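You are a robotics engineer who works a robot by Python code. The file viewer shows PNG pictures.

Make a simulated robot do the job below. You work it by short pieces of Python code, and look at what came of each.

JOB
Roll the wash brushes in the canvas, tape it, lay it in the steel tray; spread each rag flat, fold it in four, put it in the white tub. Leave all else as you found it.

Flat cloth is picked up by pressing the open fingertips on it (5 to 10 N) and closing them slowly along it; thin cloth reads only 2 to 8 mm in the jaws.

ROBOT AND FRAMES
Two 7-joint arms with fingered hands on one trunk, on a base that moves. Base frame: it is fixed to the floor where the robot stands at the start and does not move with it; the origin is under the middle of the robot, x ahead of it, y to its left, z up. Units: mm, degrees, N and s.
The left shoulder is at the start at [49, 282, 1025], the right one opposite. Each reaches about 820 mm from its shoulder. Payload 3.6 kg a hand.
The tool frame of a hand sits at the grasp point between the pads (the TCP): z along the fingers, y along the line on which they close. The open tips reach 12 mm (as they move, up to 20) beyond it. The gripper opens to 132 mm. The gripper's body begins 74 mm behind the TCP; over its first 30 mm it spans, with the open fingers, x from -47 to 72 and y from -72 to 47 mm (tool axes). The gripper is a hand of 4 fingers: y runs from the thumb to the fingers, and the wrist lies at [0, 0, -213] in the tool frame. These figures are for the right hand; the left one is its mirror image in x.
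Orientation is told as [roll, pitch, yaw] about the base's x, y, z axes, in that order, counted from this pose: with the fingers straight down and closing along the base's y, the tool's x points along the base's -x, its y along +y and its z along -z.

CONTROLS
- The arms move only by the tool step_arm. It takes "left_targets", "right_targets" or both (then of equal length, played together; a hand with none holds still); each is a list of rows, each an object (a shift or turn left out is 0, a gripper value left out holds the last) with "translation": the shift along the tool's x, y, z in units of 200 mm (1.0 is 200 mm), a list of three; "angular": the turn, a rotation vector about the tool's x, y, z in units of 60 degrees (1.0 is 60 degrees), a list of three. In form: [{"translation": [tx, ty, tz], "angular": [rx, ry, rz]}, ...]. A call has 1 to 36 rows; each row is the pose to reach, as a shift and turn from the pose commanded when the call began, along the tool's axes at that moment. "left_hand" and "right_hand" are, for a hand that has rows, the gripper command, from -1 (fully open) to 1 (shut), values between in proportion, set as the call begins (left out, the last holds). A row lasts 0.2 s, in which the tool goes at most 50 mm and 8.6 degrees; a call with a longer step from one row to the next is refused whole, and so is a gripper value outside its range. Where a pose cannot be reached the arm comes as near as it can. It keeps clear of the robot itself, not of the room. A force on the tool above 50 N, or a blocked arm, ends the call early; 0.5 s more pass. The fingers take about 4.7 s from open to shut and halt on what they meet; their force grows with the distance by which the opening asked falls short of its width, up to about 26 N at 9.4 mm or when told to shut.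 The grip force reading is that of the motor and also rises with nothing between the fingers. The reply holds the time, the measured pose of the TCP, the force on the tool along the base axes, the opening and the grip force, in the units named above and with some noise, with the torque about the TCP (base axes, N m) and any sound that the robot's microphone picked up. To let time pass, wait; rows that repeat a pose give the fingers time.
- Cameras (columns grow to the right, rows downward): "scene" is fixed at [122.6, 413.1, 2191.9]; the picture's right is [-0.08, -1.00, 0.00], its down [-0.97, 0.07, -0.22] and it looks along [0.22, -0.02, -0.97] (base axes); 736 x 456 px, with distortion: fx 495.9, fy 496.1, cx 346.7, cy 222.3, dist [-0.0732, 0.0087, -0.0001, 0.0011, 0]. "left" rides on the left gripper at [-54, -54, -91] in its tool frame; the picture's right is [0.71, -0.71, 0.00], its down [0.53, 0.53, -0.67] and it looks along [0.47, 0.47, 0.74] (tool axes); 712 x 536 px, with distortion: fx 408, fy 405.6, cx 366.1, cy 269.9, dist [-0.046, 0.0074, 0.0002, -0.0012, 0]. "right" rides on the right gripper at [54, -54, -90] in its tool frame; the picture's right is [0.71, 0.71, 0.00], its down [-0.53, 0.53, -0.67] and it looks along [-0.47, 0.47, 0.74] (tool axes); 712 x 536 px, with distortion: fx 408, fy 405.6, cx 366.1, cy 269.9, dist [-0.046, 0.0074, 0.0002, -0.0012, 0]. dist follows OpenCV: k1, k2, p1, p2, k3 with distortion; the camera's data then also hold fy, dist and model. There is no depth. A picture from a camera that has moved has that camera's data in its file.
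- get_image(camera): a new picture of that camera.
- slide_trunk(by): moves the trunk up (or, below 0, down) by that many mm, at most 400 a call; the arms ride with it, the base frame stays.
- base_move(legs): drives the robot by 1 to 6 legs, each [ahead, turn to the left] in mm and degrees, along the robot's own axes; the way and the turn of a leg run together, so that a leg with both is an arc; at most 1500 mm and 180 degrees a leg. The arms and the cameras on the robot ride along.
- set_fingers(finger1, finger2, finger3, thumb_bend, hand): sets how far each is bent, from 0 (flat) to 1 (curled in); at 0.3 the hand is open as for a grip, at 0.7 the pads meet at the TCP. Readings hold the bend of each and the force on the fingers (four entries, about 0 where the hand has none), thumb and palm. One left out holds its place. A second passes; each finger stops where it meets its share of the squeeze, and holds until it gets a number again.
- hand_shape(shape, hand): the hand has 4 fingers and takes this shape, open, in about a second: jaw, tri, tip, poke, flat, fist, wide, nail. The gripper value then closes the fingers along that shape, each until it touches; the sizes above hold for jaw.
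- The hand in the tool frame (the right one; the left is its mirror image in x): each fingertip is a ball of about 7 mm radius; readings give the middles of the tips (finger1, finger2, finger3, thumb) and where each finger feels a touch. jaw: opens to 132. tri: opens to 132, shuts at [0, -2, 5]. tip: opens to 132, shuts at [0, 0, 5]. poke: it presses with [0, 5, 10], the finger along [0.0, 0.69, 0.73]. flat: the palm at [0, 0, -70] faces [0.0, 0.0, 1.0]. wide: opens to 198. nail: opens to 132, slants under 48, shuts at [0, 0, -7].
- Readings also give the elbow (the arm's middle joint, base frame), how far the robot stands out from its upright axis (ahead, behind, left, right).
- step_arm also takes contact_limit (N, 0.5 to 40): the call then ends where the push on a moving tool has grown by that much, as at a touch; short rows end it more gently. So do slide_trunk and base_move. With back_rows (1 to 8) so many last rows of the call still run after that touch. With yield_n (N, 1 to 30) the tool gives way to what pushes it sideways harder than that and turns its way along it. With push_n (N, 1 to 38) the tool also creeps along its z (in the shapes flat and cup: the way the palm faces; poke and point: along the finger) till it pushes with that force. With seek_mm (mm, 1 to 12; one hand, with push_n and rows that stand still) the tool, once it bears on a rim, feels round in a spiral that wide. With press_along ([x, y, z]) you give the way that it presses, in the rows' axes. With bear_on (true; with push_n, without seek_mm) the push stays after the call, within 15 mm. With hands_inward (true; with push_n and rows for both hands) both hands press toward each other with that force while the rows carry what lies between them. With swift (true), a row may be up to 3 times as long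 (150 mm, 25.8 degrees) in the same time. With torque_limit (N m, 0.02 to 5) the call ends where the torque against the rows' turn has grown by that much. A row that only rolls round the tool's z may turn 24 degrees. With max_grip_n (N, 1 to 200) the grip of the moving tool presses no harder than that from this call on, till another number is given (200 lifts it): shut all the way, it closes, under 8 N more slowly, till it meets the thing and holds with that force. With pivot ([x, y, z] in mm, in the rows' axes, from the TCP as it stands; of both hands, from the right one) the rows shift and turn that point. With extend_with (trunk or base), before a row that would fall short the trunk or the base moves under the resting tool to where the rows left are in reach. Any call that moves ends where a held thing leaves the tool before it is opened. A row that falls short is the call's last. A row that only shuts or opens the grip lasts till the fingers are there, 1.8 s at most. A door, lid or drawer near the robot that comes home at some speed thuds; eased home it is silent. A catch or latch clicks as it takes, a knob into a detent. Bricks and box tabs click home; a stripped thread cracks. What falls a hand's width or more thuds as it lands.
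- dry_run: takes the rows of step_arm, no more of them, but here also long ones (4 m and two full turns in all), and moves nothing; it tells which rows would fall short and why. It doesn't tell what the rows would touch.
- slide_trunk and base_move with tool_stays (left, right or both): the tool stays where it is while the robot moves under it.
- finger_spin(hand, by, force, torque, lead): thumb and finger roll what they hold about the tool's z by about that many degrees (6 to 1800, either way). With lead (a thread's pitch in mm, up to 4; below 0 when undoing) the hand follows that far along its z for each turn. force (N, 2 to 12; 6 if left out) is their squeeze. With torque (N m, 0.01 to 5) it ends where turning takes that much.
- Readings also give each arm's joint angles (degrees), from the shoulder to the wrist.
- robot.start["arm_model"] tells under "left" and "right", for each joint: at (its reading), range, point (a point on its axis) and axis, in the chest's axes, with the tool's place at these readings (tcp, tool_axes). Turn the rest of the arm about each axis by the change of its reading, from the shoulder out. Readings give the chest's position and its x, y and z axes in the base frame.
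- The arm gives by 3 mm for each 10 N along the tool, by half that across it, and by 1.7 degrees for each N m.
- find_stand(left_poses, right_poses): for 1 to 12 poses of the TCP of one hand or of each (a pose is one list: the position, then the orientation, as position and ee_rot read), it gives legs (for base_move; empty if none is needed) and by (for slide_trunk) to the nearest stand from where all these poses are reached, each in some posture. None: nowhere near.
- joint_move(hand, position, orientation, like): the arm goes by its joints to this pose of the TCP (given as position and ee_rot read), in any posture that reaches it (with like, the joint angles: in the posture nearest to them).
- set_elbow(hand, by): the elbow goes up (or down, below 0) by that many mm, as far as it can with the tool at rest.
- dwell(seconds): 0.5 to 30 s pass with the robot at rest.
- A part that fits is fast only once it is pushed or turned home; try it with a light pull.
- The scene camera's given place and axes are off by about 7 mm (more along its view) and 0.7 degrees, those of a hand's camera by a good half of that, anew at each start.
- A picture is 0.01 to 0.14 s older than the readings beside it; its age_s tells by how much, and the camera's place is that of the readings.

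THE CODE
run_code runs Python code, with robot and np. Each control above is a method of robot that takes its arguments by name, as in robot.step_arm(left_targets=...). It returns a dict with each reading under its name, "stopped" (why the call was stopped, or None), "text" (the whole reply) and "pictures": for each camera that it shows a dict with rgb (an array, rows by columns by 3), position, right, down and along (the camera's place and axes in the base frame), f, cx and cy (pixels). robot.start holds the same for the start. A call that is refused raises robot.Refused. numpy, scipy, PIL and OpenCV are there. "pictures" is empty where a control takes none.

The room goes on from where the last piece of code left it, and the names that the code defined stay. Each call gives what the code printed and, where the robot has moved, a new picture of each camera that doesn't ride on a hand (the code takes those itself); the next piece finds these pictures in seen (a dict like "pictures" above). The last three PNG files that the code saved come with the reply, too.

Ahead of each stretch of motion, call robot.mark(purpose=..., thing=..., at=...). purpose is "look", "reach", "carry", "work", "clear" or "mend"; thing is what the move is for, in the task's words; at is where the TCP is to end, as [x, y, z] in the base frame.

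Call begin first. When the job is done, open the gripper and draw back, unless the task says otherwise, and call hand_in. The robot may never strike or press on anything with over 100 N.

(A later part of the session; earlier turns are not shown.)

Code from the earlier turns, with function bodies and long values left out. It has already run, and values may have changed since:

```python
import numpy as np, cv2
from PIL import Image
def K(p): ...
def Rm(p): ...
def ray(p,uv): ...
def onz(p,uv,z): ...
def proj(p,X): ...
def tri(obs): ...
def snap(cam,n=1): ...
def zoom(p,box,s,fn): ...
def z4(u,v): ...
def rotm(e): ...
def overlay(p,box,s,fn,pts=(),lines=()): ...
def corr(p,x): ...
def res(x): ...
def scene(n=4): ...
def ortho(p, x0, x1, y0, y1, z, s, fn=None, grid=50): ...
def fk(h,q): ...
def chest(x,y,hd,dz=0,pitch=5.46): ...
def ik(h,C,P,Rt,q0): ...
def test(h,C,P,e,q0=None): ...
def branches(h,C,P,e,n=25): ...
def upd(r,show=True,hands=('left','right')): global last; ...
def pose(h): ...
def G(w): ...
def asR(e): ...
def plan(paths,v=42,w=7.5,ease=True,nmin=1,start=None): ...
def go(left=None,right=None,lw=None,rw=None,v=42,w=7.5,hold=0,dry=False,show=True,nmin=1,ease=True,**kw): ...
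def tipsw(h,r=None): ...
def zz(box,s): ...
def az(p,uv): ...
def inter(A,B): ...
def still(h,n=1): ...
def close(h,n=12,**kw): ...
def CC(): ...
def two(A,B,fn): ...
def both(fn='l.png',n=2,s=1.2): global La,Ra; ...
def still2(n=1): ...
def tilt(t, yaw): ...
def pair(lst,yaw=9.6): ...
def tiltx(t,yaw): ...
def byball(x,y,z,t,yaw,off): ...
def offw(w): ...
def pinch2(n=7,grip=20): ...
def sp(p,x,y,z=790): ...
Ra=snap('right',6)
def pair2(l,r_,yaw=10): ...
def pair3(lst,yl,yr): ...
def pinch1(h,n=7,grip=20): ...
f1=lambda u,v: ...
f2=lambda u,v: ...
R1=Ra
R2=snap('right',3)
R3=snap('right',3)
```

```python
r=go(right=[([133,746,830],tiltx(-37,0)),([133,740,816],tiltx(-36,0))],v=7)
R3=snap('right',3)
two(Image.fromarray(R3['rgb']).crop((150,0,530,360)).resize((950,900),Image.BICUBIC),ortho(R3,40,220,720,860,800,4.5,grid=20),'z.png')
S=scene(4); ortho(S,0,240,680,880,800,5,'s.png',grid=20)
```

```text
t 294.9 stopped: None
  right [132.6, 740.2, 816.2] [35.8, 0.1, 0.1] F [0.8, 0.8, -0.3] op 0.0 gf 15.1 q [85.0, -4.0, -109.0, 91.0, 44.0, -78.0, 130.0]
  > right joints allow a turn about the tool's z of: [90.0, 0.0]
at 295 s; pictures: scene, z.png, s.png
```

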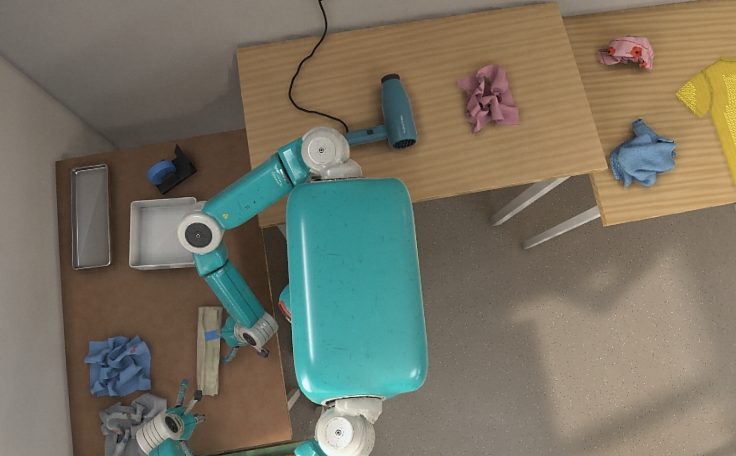

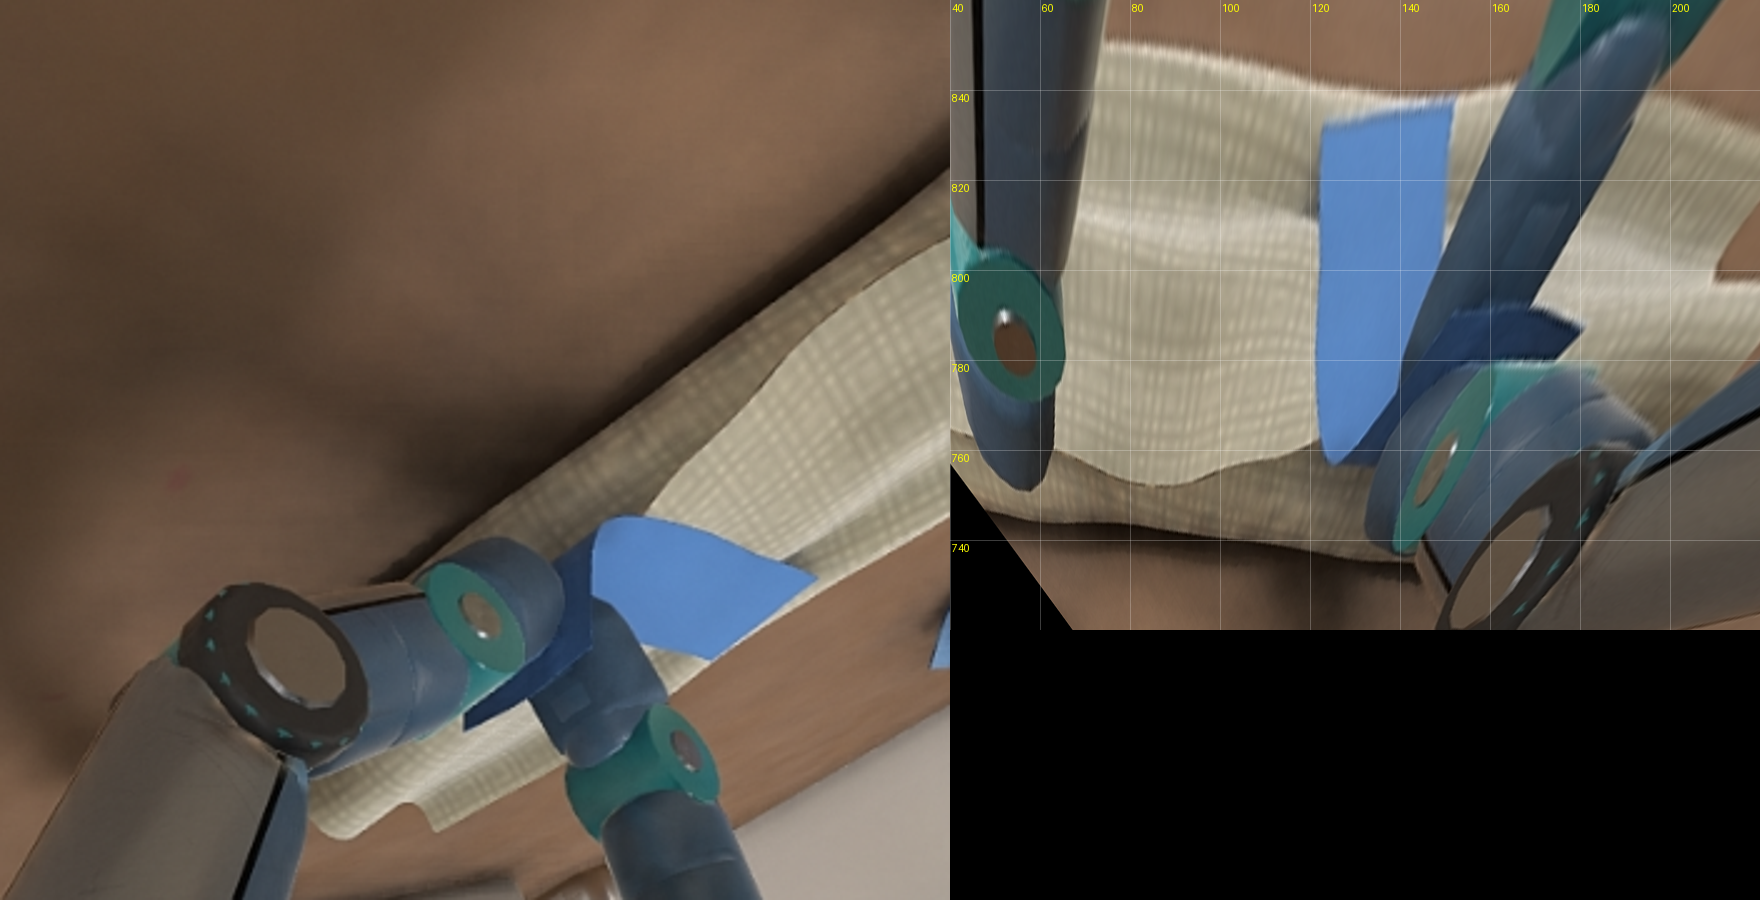

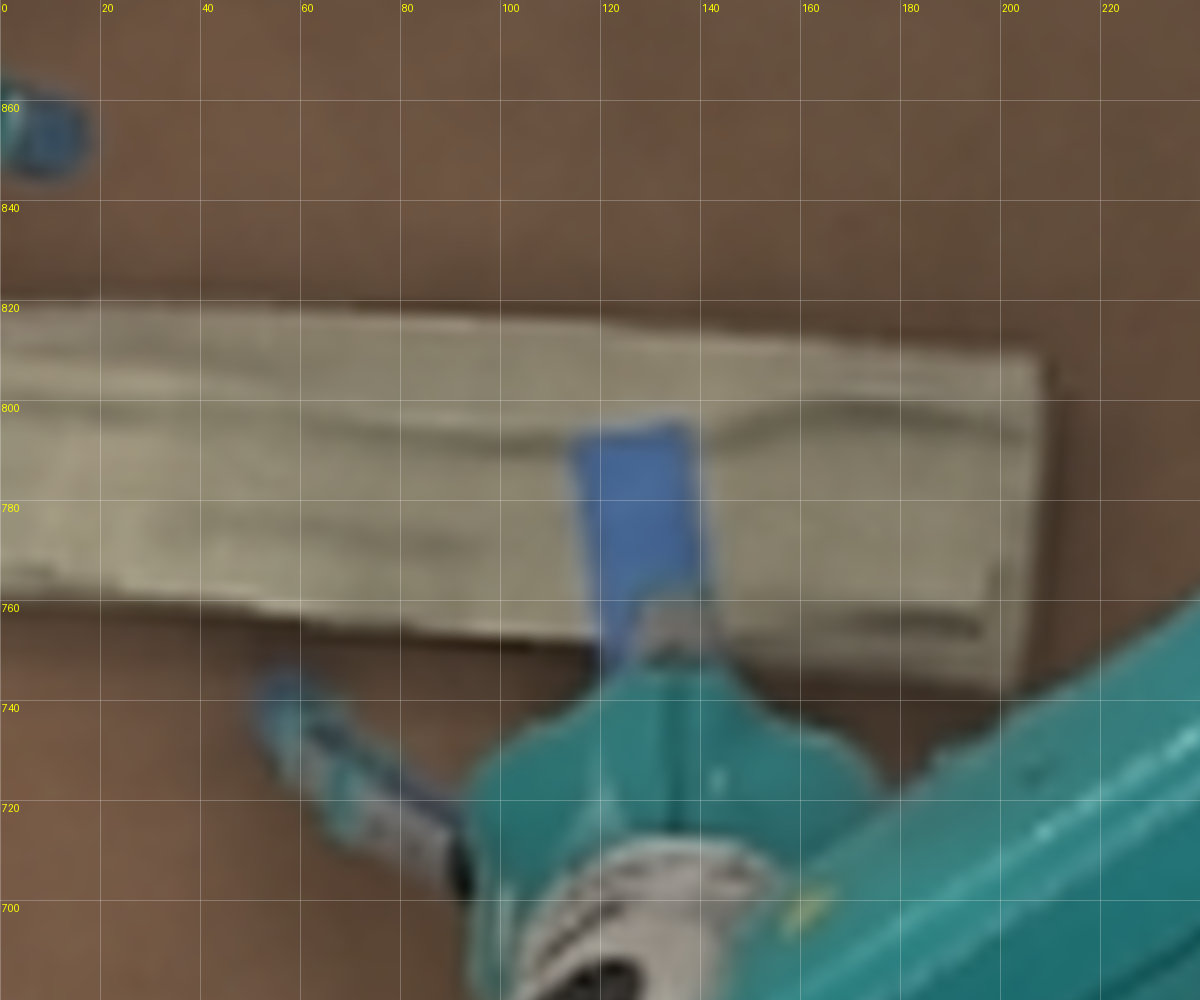

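```python
r=go(right=[([133,754,818],tiltx(-37,0))],v=5)
R3=snap('right',3)
two(Image.fromarray(R3['rgb']).crop((150,0,530,360)).resize((950,900),Image.BICUBIC),ortho(R3,40,220,720,860,803,4.5,grid=20),'z.png')
S=scene(4); ortho(S,0,240,680,880,800,5,'s.png',grid=20)
```

```text
t 296.0 stopped: None
  right [133.0, 753.5, 817.8] [37.2, -0.1, 0.1] F [0.6, 0.5, -0.4] op 0.0 gf 15.6 q [85.0, -4.0, -110.0, 90.0, 43.0, -77.0, 129.0]
  > right joints allow a turn about the tool's z of: [90.0, 0.0]
at 296 s; pictures: scene, z.png, s.png
```

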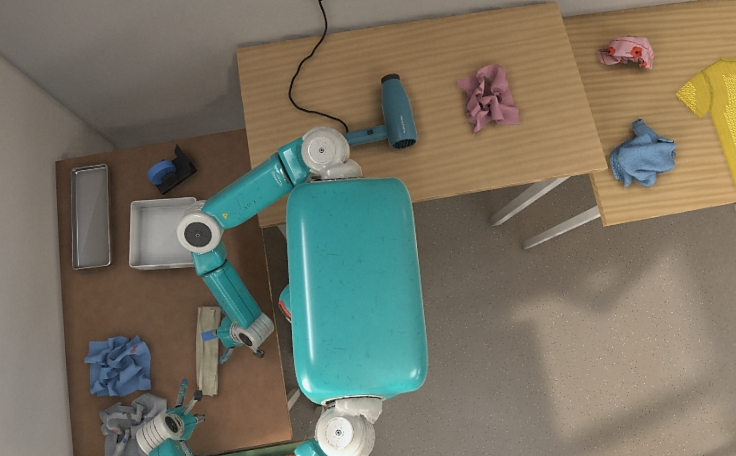

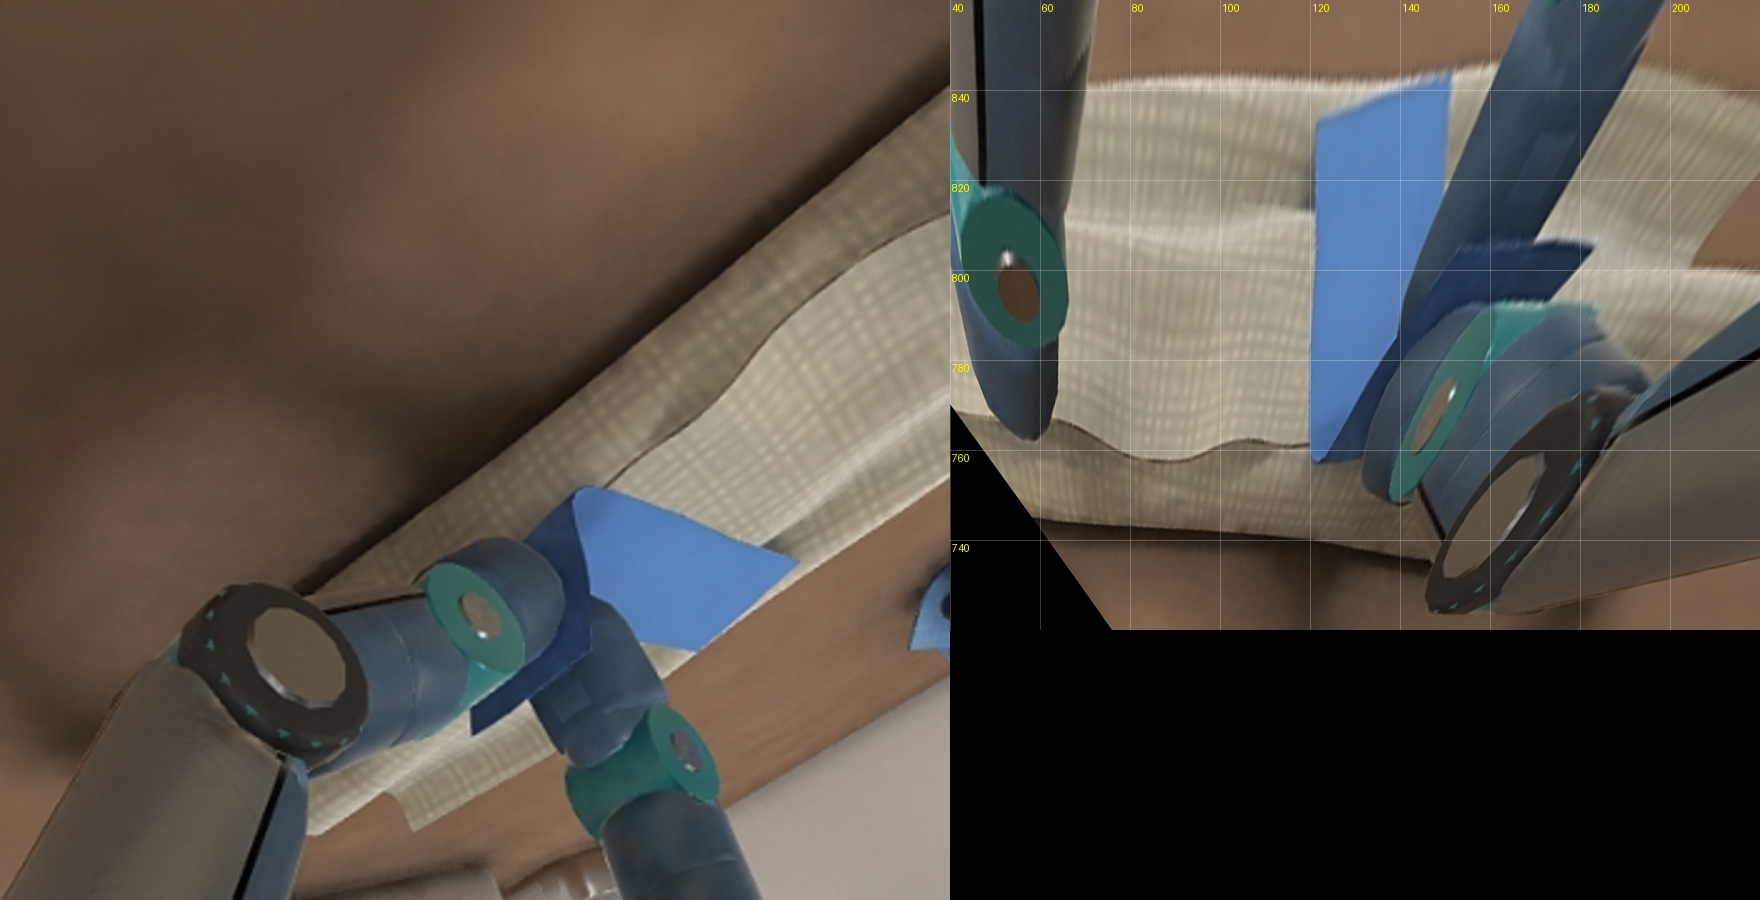

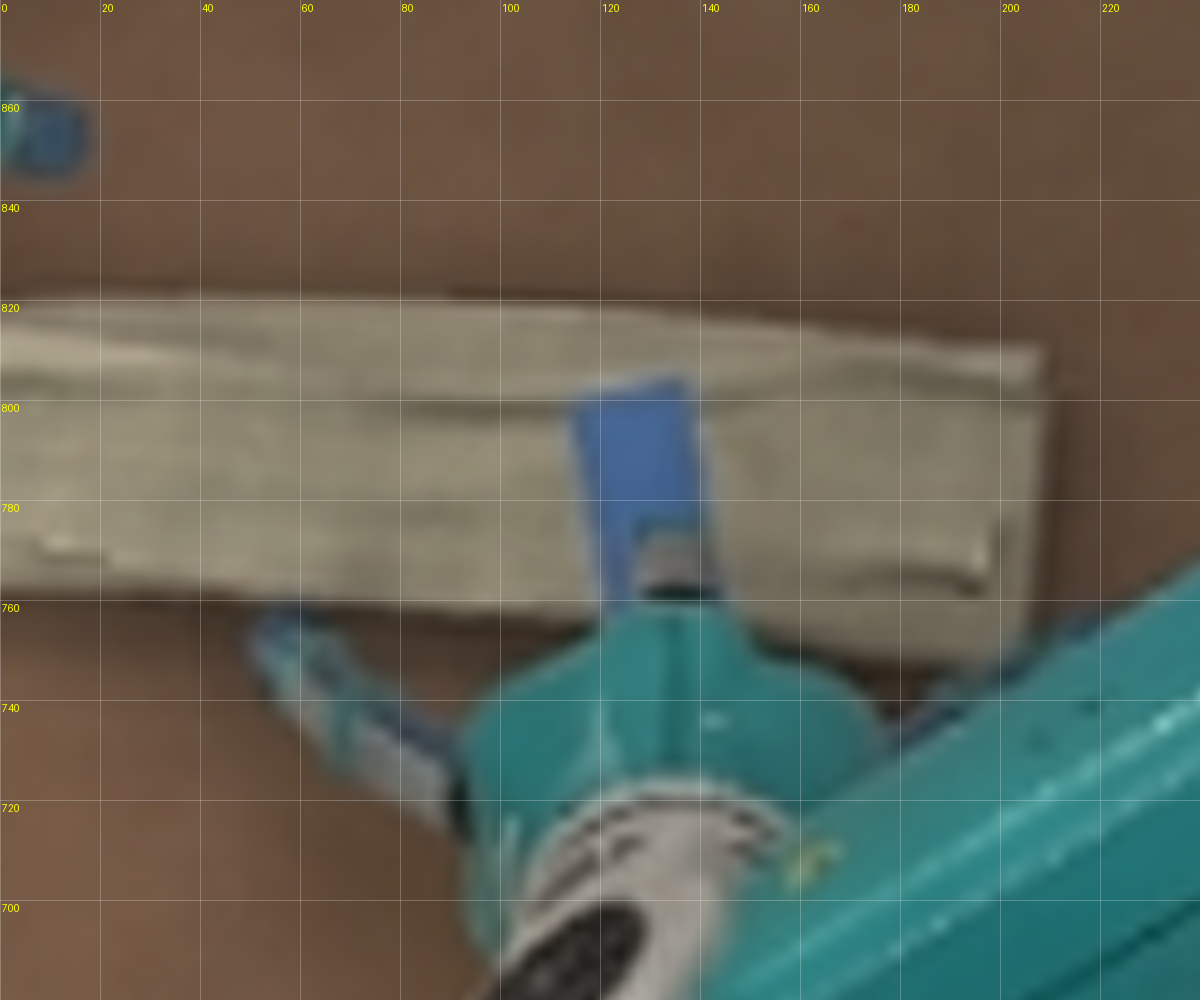

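```python
r=upd(robot.step_arm(**still('right',1),right_hand=G(14)),hands=('right',))
R3=snap('right',2)
r=go(right=[([132,748,834],tiltx(-30,0)),([130,765,842],tiltx(-10,0))],v=12)
R4=snap('right',3)
two(*[Image.fromarray(q['rgb']).crop((150,0,530,360)).resize((950,900),Image.BICUBIC) for q in (R3,R4)],'z.png')
S=scene(4); ortho(S,0,240,680,880,800,5,'s.png',grid=20)
```

```text
t 297.0 stopped: None
  right [132.9, 753.9, 818.2] [37.3, -0.1, 0.1] F [0.5, 0.4, -0.3] op 14.3 gf 0.0 q [85.0, -4.0, -109.0, 90.0, 43.0, -77.0, 129.0]
  > right joints allow a turn about the tool's z of: [90.0, 0.0]
t 298.7 stopped: None
  right [130.1, 764.7, 842.4] [10.0, 0.3, 0.0] F [0.3, 0.2, -0.1] op 14.0 gf 0.1 q [85.0, 4.0, -96.0, 81.0, 73.0, -68.0, 98.0]
  > right joints allow a turn about the tool's z of: [100.0, -270.0]
at 299 s; pictures: scene, z.png, s.png
```

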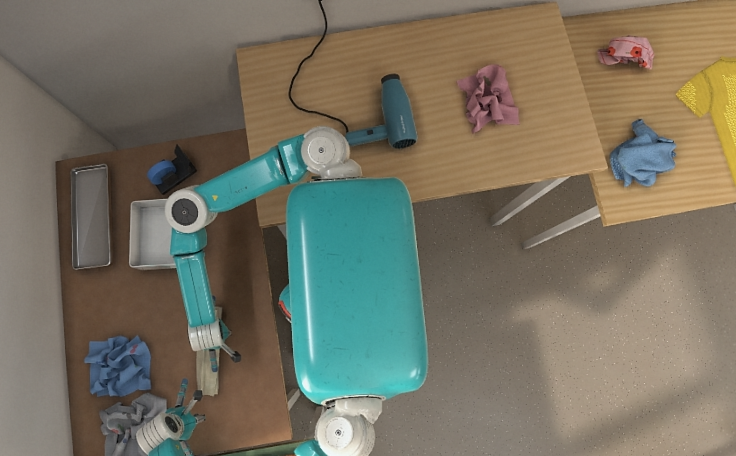

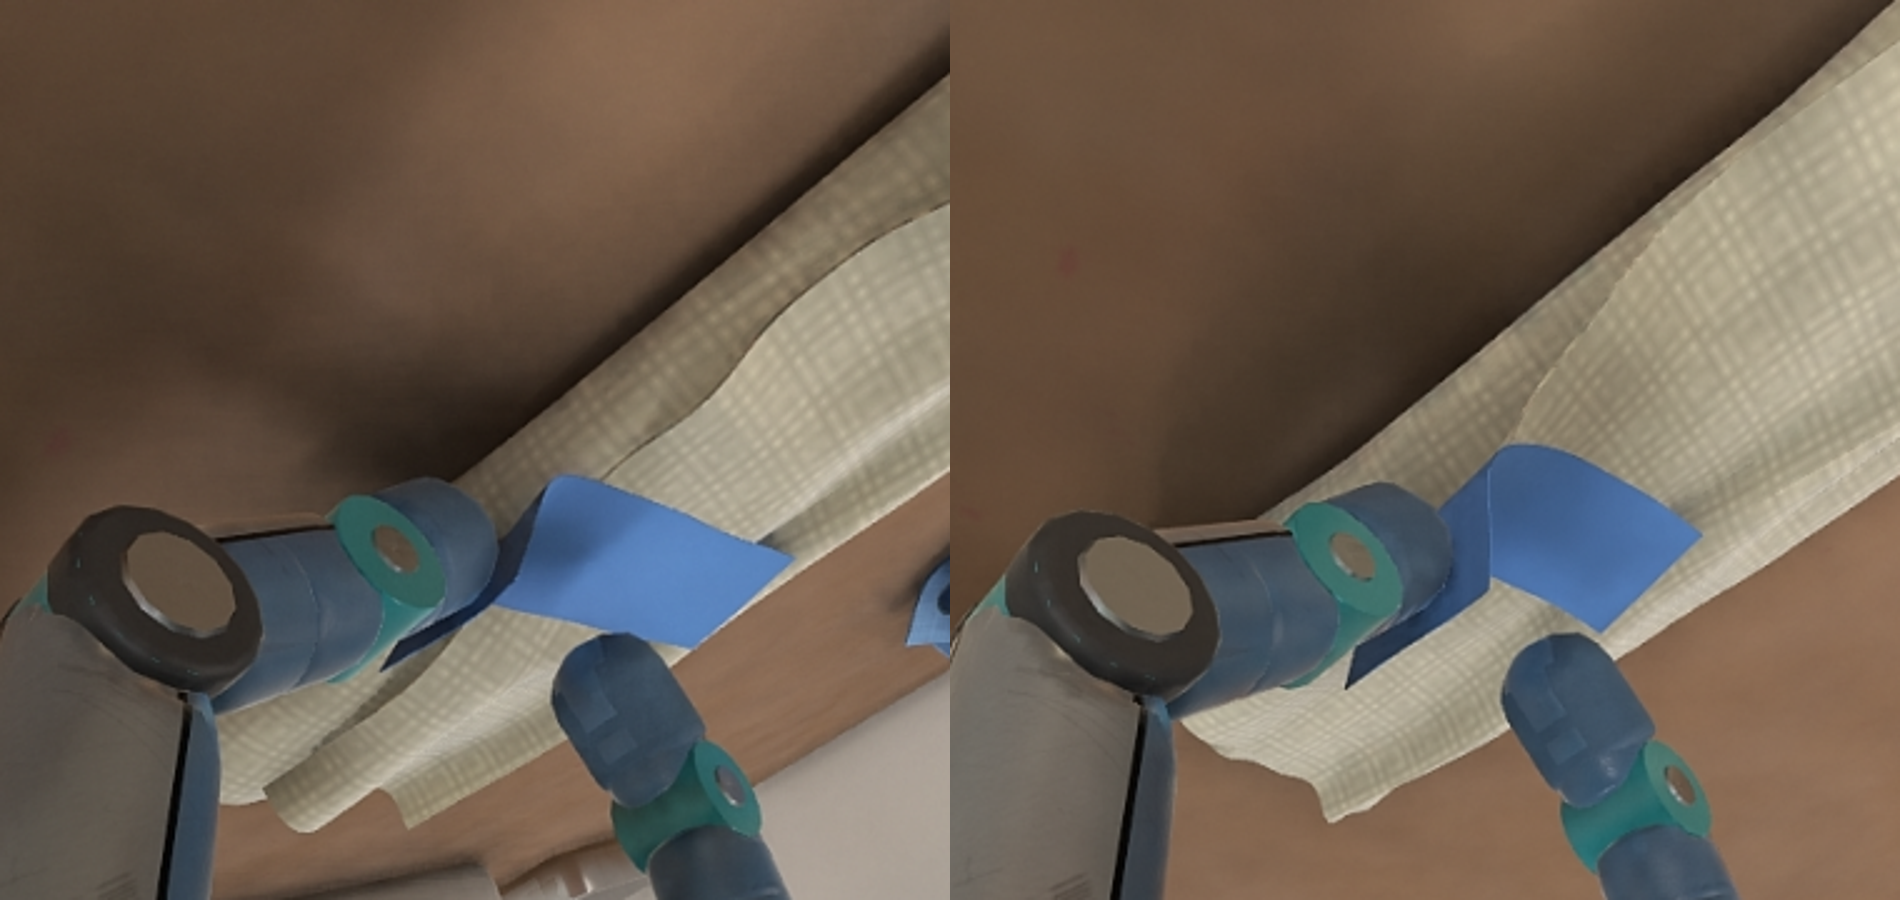

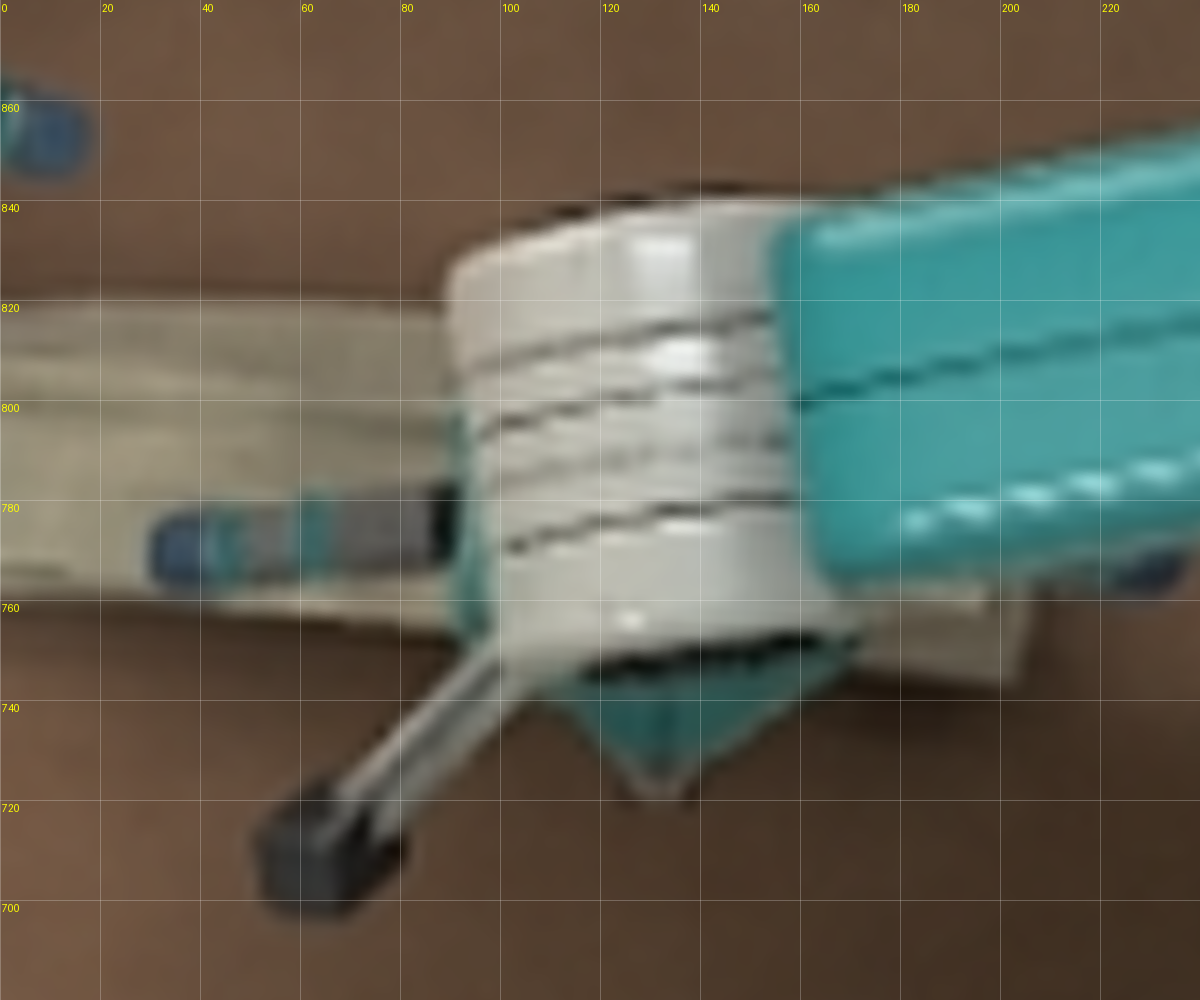

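```python
robot.mark(purpose='work',thing='tape strip: press it onto the roll',at=[128,768,808])
r=go(right=[([129,764,826],tiltx(-14,0)),([128,767,812],tiltx(-16,0))],v=8)
r=upd(robot.step_arm(**still('right',4),push_n=7,press_along=(pose('right')[1].T@[0,0,-1.]).tolist()),hands=('right',))
print(tipsw('right'),r.get('right_touch'))
R4=snap('right',3)
Image.fromarray(R4['rgb']).crop((150,0,530,360)).resize((950,900),Image.BICUBIC).save('z.png')
```

```text
t 300.1 stopped: None
  right [128.3, 767.7, 811.9] [16.0, -0.3, -0.1] F [0.4, 0.2, 0.5] op 14.0 gf 0.1 q [83.0, 1.0, -101.0, 79.0, 65.0, -66.0, 104.0]
  > right joints allow a turn about the tool's z of: [100.0, -120.0]
t 301.4 stopped: None
  right [128.5, 767.6, 806.0] [16.0, -0.3, -0.1] F [0.3, -0.1, 3.7] op 14.3 gf 0.0 q [83.0, 1.0, -101.0, 78.0, 65.0, -66.0, 104.0]
  > right joints allow a turn about the tool's z of: [100.0, -110.0]
[array([ 36.4, 766.5, 811.7]), array([128.2, 782. , 805.2]), array([223.7, 764.6, 814.6]), array([129. , 755.3, 797.6])] None
at 301 s; pictures: scene, z.png
```

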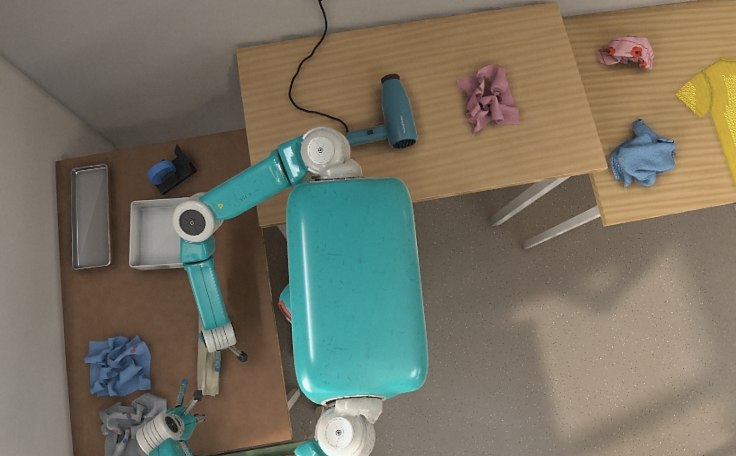

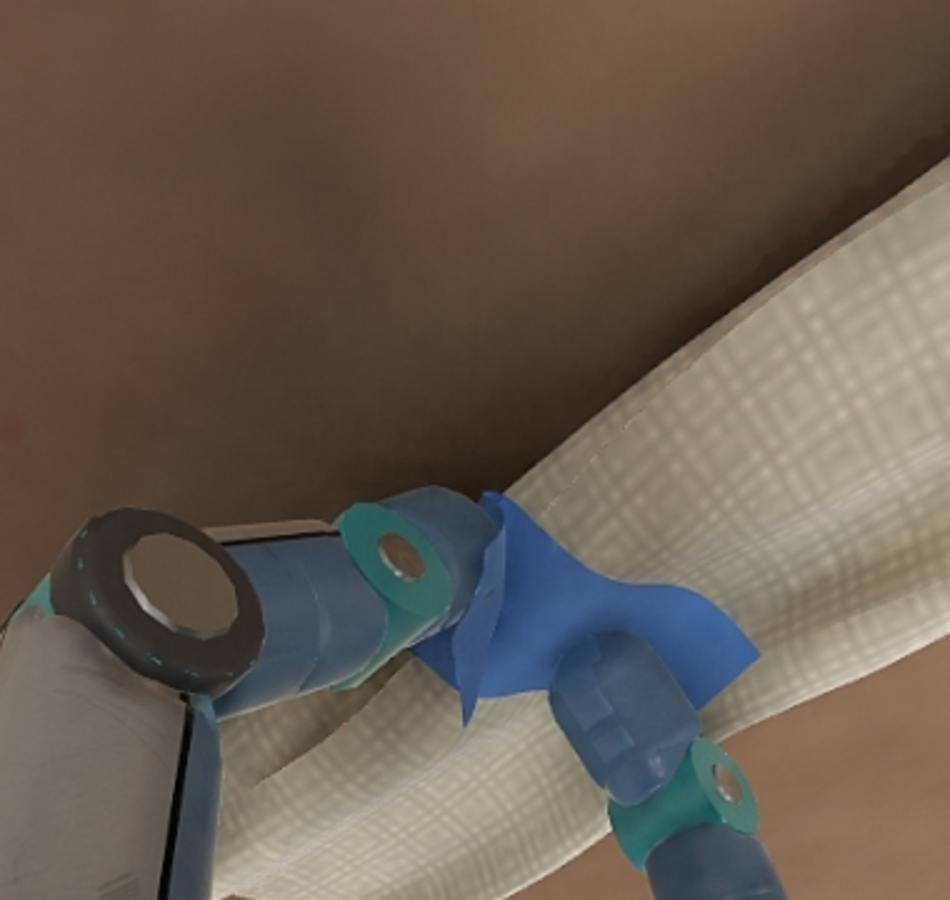

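```python
r=go(right=[([128.3,753,805],tiltx(-8,0))],v=3,ease=False,rw=44,push_n=7,hold=2)
print(tipsw('right'),r.get('right_touch'))
R4=snap('right',3)
Image.fromarray(R4['rgb']).crop((150,60,530,420)).resize((950,900),Image.BICUBIC).save('z.png')
```

```text
t 303.3 stopped: None
  right [126.9, 752.8, 801.6] [8.5, 0.4, 0.0] F [0.8, -2.0, 12.0] op 47.2 gf 0.1 q [80.0, 1.0, -98.0, 76.0, 71.0, -65.0, 97.0]
  > right joints allow a turn about the tool's z of: [100.0, -270.0]
[array([ 32.8, 751.3, 809.9]), array([126.2, 785.9, 800.3]), array([223.3, 751.1, 810.4]), array([127.1, 725.3, 792. ])] None
at 304 s; pictures: scene, z.png
```

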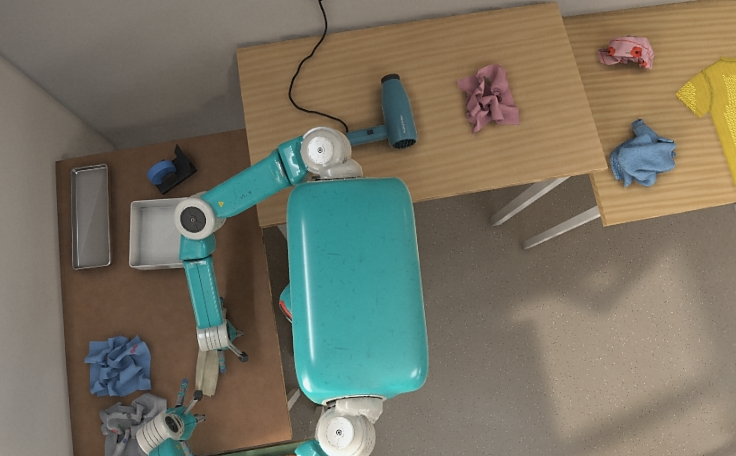

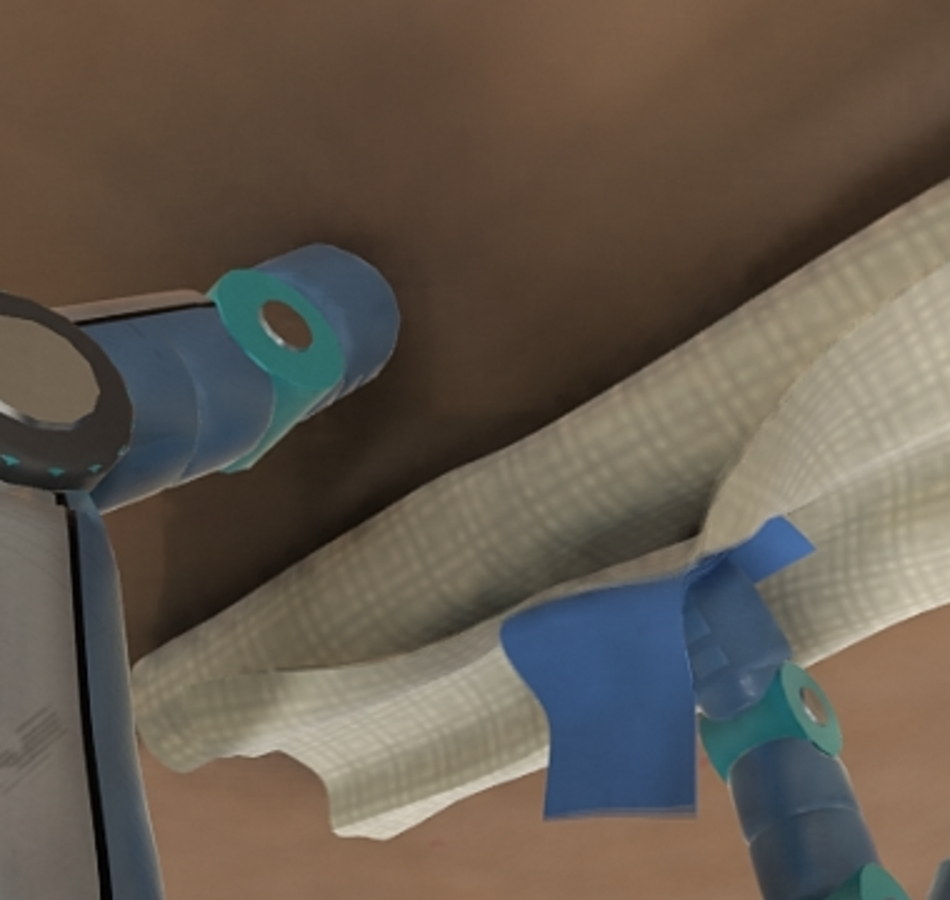

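```python
P,Rr=pose('right'); f2=tipsw('right')[1]; Rt=tiltx(6,0); offR=-(Rt@np.array([0,29.5,5])); print(offR)
r=go(right=[(np.array([127,787,813])+(P-f2),Rr),(np.array([128,782,815])+offR,Rt)],v=7)
print(tipsw('right'))
R4=snap('right',3)
Image.fromarray(R4['rgb']).crop((150,60,530,420)).resize((950,900),Image.BICUBIC).save('z.png')
```

```text
[ -0.  -28.8   8.1]
t 307.3 stopped: None
  right [129.0, 754.2, 818.0] [-6.7, -0.2, 0.0] F [-0.4, -0.2, -0.1] op 42.0 gf 0.1 q [78.0, 1.0, -91.0, 65.0, 88.0, -72.0, 78.0]
  > right joints allow a turn about the tool's z of: [90.0, -250.0]
[array([ 34.6, 755.1, 825.8]), array([129.1, 780.9, 808.6]), array([225.3, 755. , 827.9]), array([129.3, 725.4, 817. ])]
at 307 s; pictures: scene, z.png
```

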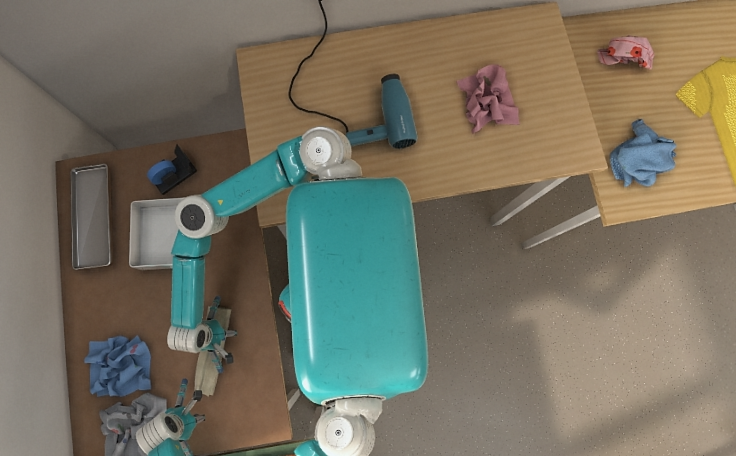

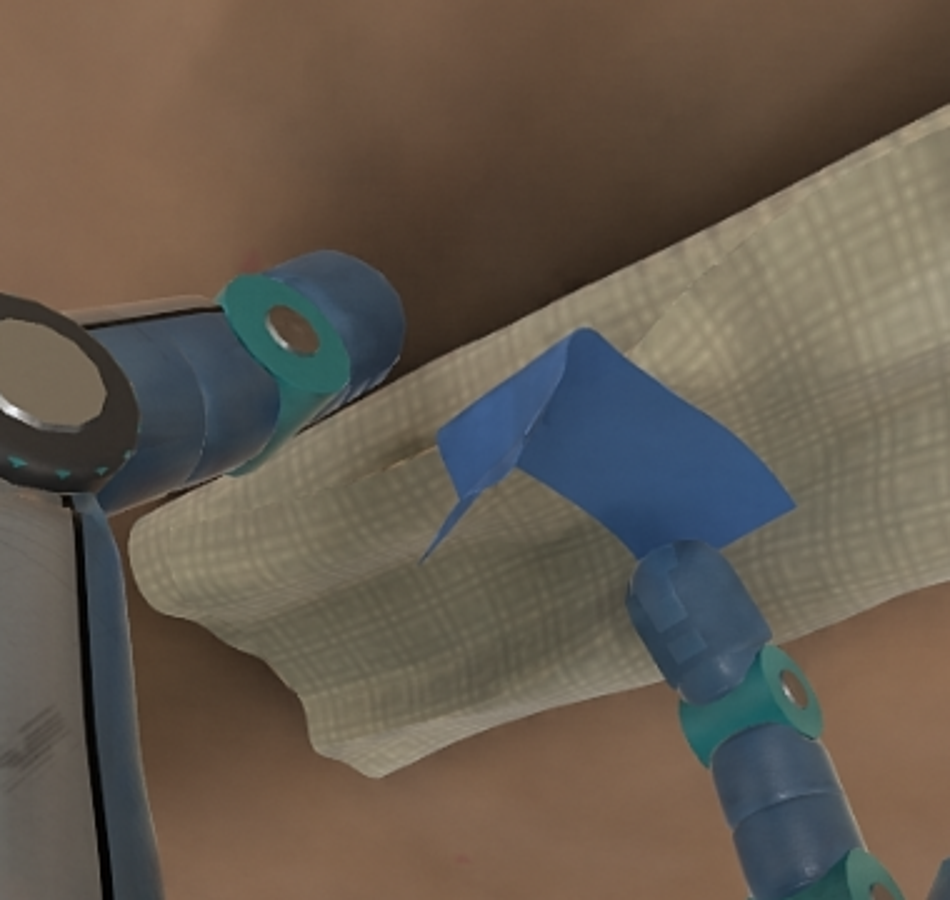

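```python
S=scene(4)
two(ortho(S,0,240,680,880,798,4,grid=20),ortho(R4,40,240,680,880,800,4,grid=20),'s.png')
g=lambda u,v:(150+u/2.5,60+v/2.5)
for z in (795,800,805):
    print(z,[onz(R4,g(*q),z).round().tolist() for q in ((795,507),(645,555),(585,328),(437,435),(632,362),(550,305))])
```

```text
795 [[116.0, 790.0, 795.0], [138.0, 783.0, 795.0], [119.0, 750.0, 795.0], [146.0, 748.0, 795.0], [118.0, 757.0, 795.0], [120.0, 744.0, 795.0]]
800 [[114.0, 787.0, 800.0], [135.0, 780.0, 800.0], [117.0, 748.0, 800.0], [143.0, 746.0, 800.0], [116.0, 755.0, 800.0], [118.0, 743.0, 800.0]]
805 [[113.0, 783.0, 805.0], [133.0, 777.0, 805.0], [115.0, 746.0, 805.0], [140.0, 745.0, 805.0], [114.0, 753.0, 805.0], [116.0, 741.0, 805.0]]
at 307 s; pictures: s.png
```

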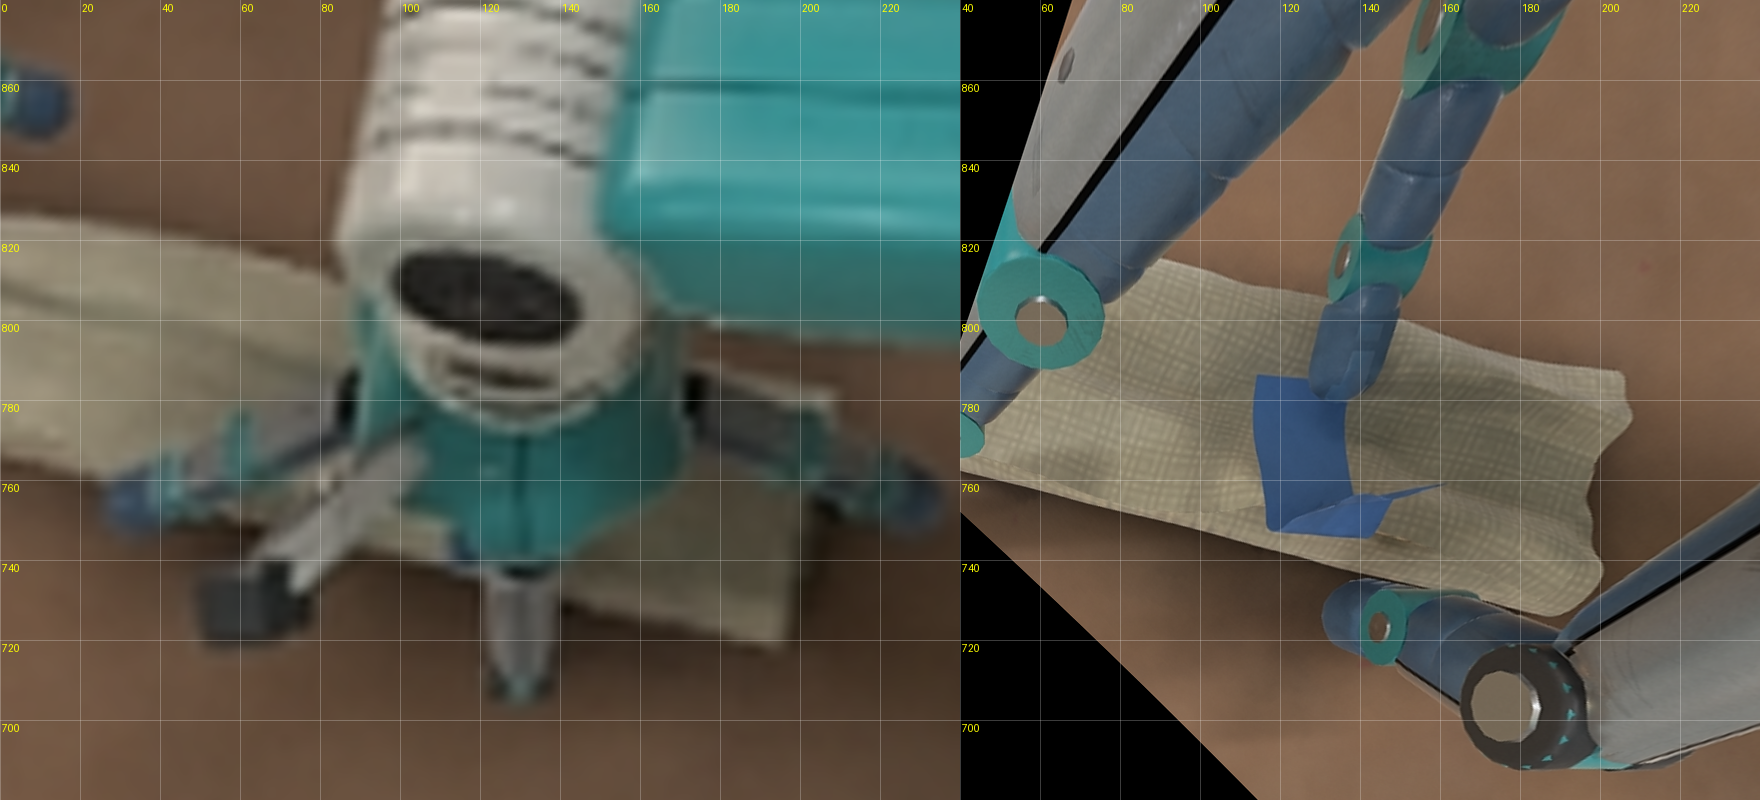

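```python
Rw_=rotm([0,0,-10]); offT=-(Rw_@np.array([0,-42,5])); print(offT)
Tp=[(128,728,840),(125,760,846),(124,775,835),(124,772,816),(127,753,810),(129,739,806)]
r=go(right=[(np.array(p)+offT,Rw_) for p in Tp],v=14,rw=70)
print(tipsw('right'))
R4=snap('right',3)
two(Image.fromarray(R4['rgb']).crop((60,0,500,400)).resize((990,900),Image.BICUBIC),ortho(R4,40,240,680,880,797,4,grid=20),'z.png')
```

```text
[ 7.3 41.4  5. ]
t 310.0 stopped: None
  right [136.5, 780.3, 811.1] [0.0, -0.1, -10.1] F [-0.2, 0.4, -0.1] op 68.9 gf 0.0 q [79.0, 2.0, -93.0, 66.0, 82.0, -69.0, 91.0]
  > right joints allow a turn about the tool's z of: [80.0, -260.0]
[array([ 43.5, 796.8, 819.1]), array([143.5, 820.8, 805.4]), array([231.2, 763.1, 820.9]), array([129.6, 739.8, 806.6])]
at 310 s; pictures: scene, z.png
```

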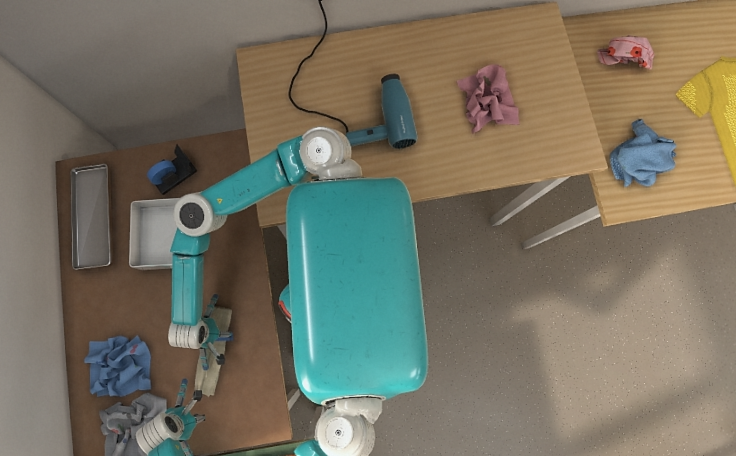

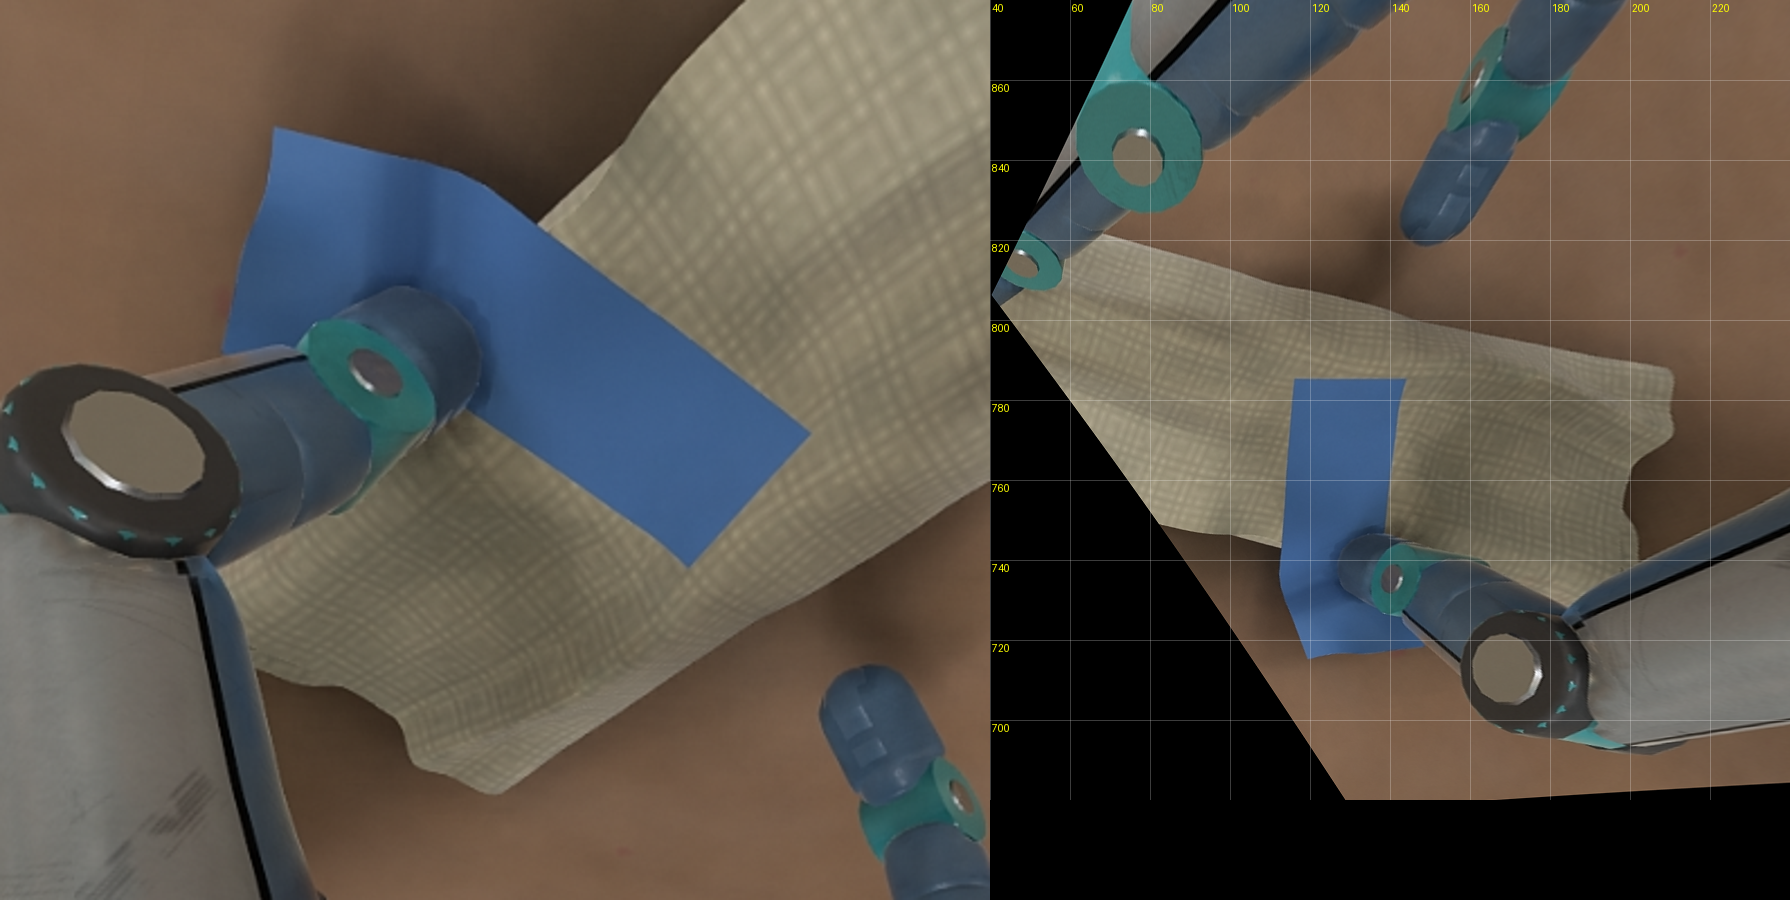

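```python
Rw2=tiltx(3,-10); offT2=-(Rw2@np.array([0,-41.5,5]))
r=go(right=[(np.array([128,733,803.5])+offT2,Rw2),(np.array([127,730,796.5])+offT2,Rw2)],v=5)
print(tipsw('right'))
R3=snap('right',2)
r=upd(robot.step_arm(**still('right',1),right_hand=G(22),max_grip_n=7),hands=('right',))
print(tipsw('right'),r.get('right_touch'),r['right_finger forces'])
R4=snap('right',3)
two(*[Image.fromarray(q['rgb']).crop((60,0,500,400)).resize((990,900),Image.BICUBIC) for q in (R3,R4)],'z.png')
```

```text
t 314.1 stopped: None
  right [133.8, 771.6, 799.5] [-2.7, 0.1, -10.0] F [-0.2, 0.3, 0.2] op 68.9 gf 0.1 q [78.0, 1.0, -93.0, 63.0, 84.0, -68.0, 88.0]
  > right joints allow a turn about the tool's z of: [80.0, -260.0]
[array([ 40.9, 788.3, 807.9]), array([140.7, 811.8, 791.9]), array([228.7, 755. , 808.9]), array([126.9, 730.9, 796.9])]
t 315.4 stopped: None
  right [133.2, 770.6, 800.3] [-2.8, 0.2, -10.0] F [-0.8, -2.2, 2.1] op 39.5 gf 7.0 q [78.0, 1.0, -93.0, 63.0, 84.0, -68.0, 88.0]
  > right joints allow a turn about the tool's z of: [80.0, -260.0]
[array([ 47. , 785.6, 803.5]), array([138.3, 797.1, 792.7]), array([221.1, 755.4, 804. ]), array([127.8, 740.6, 794.6])] [None, [0.0, 22.9, 6.1], None, None] [0.0, 4.0, 0.0, 0.0, 0.0, 0.0]
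at 316 s; pictures: scene, z.png
```

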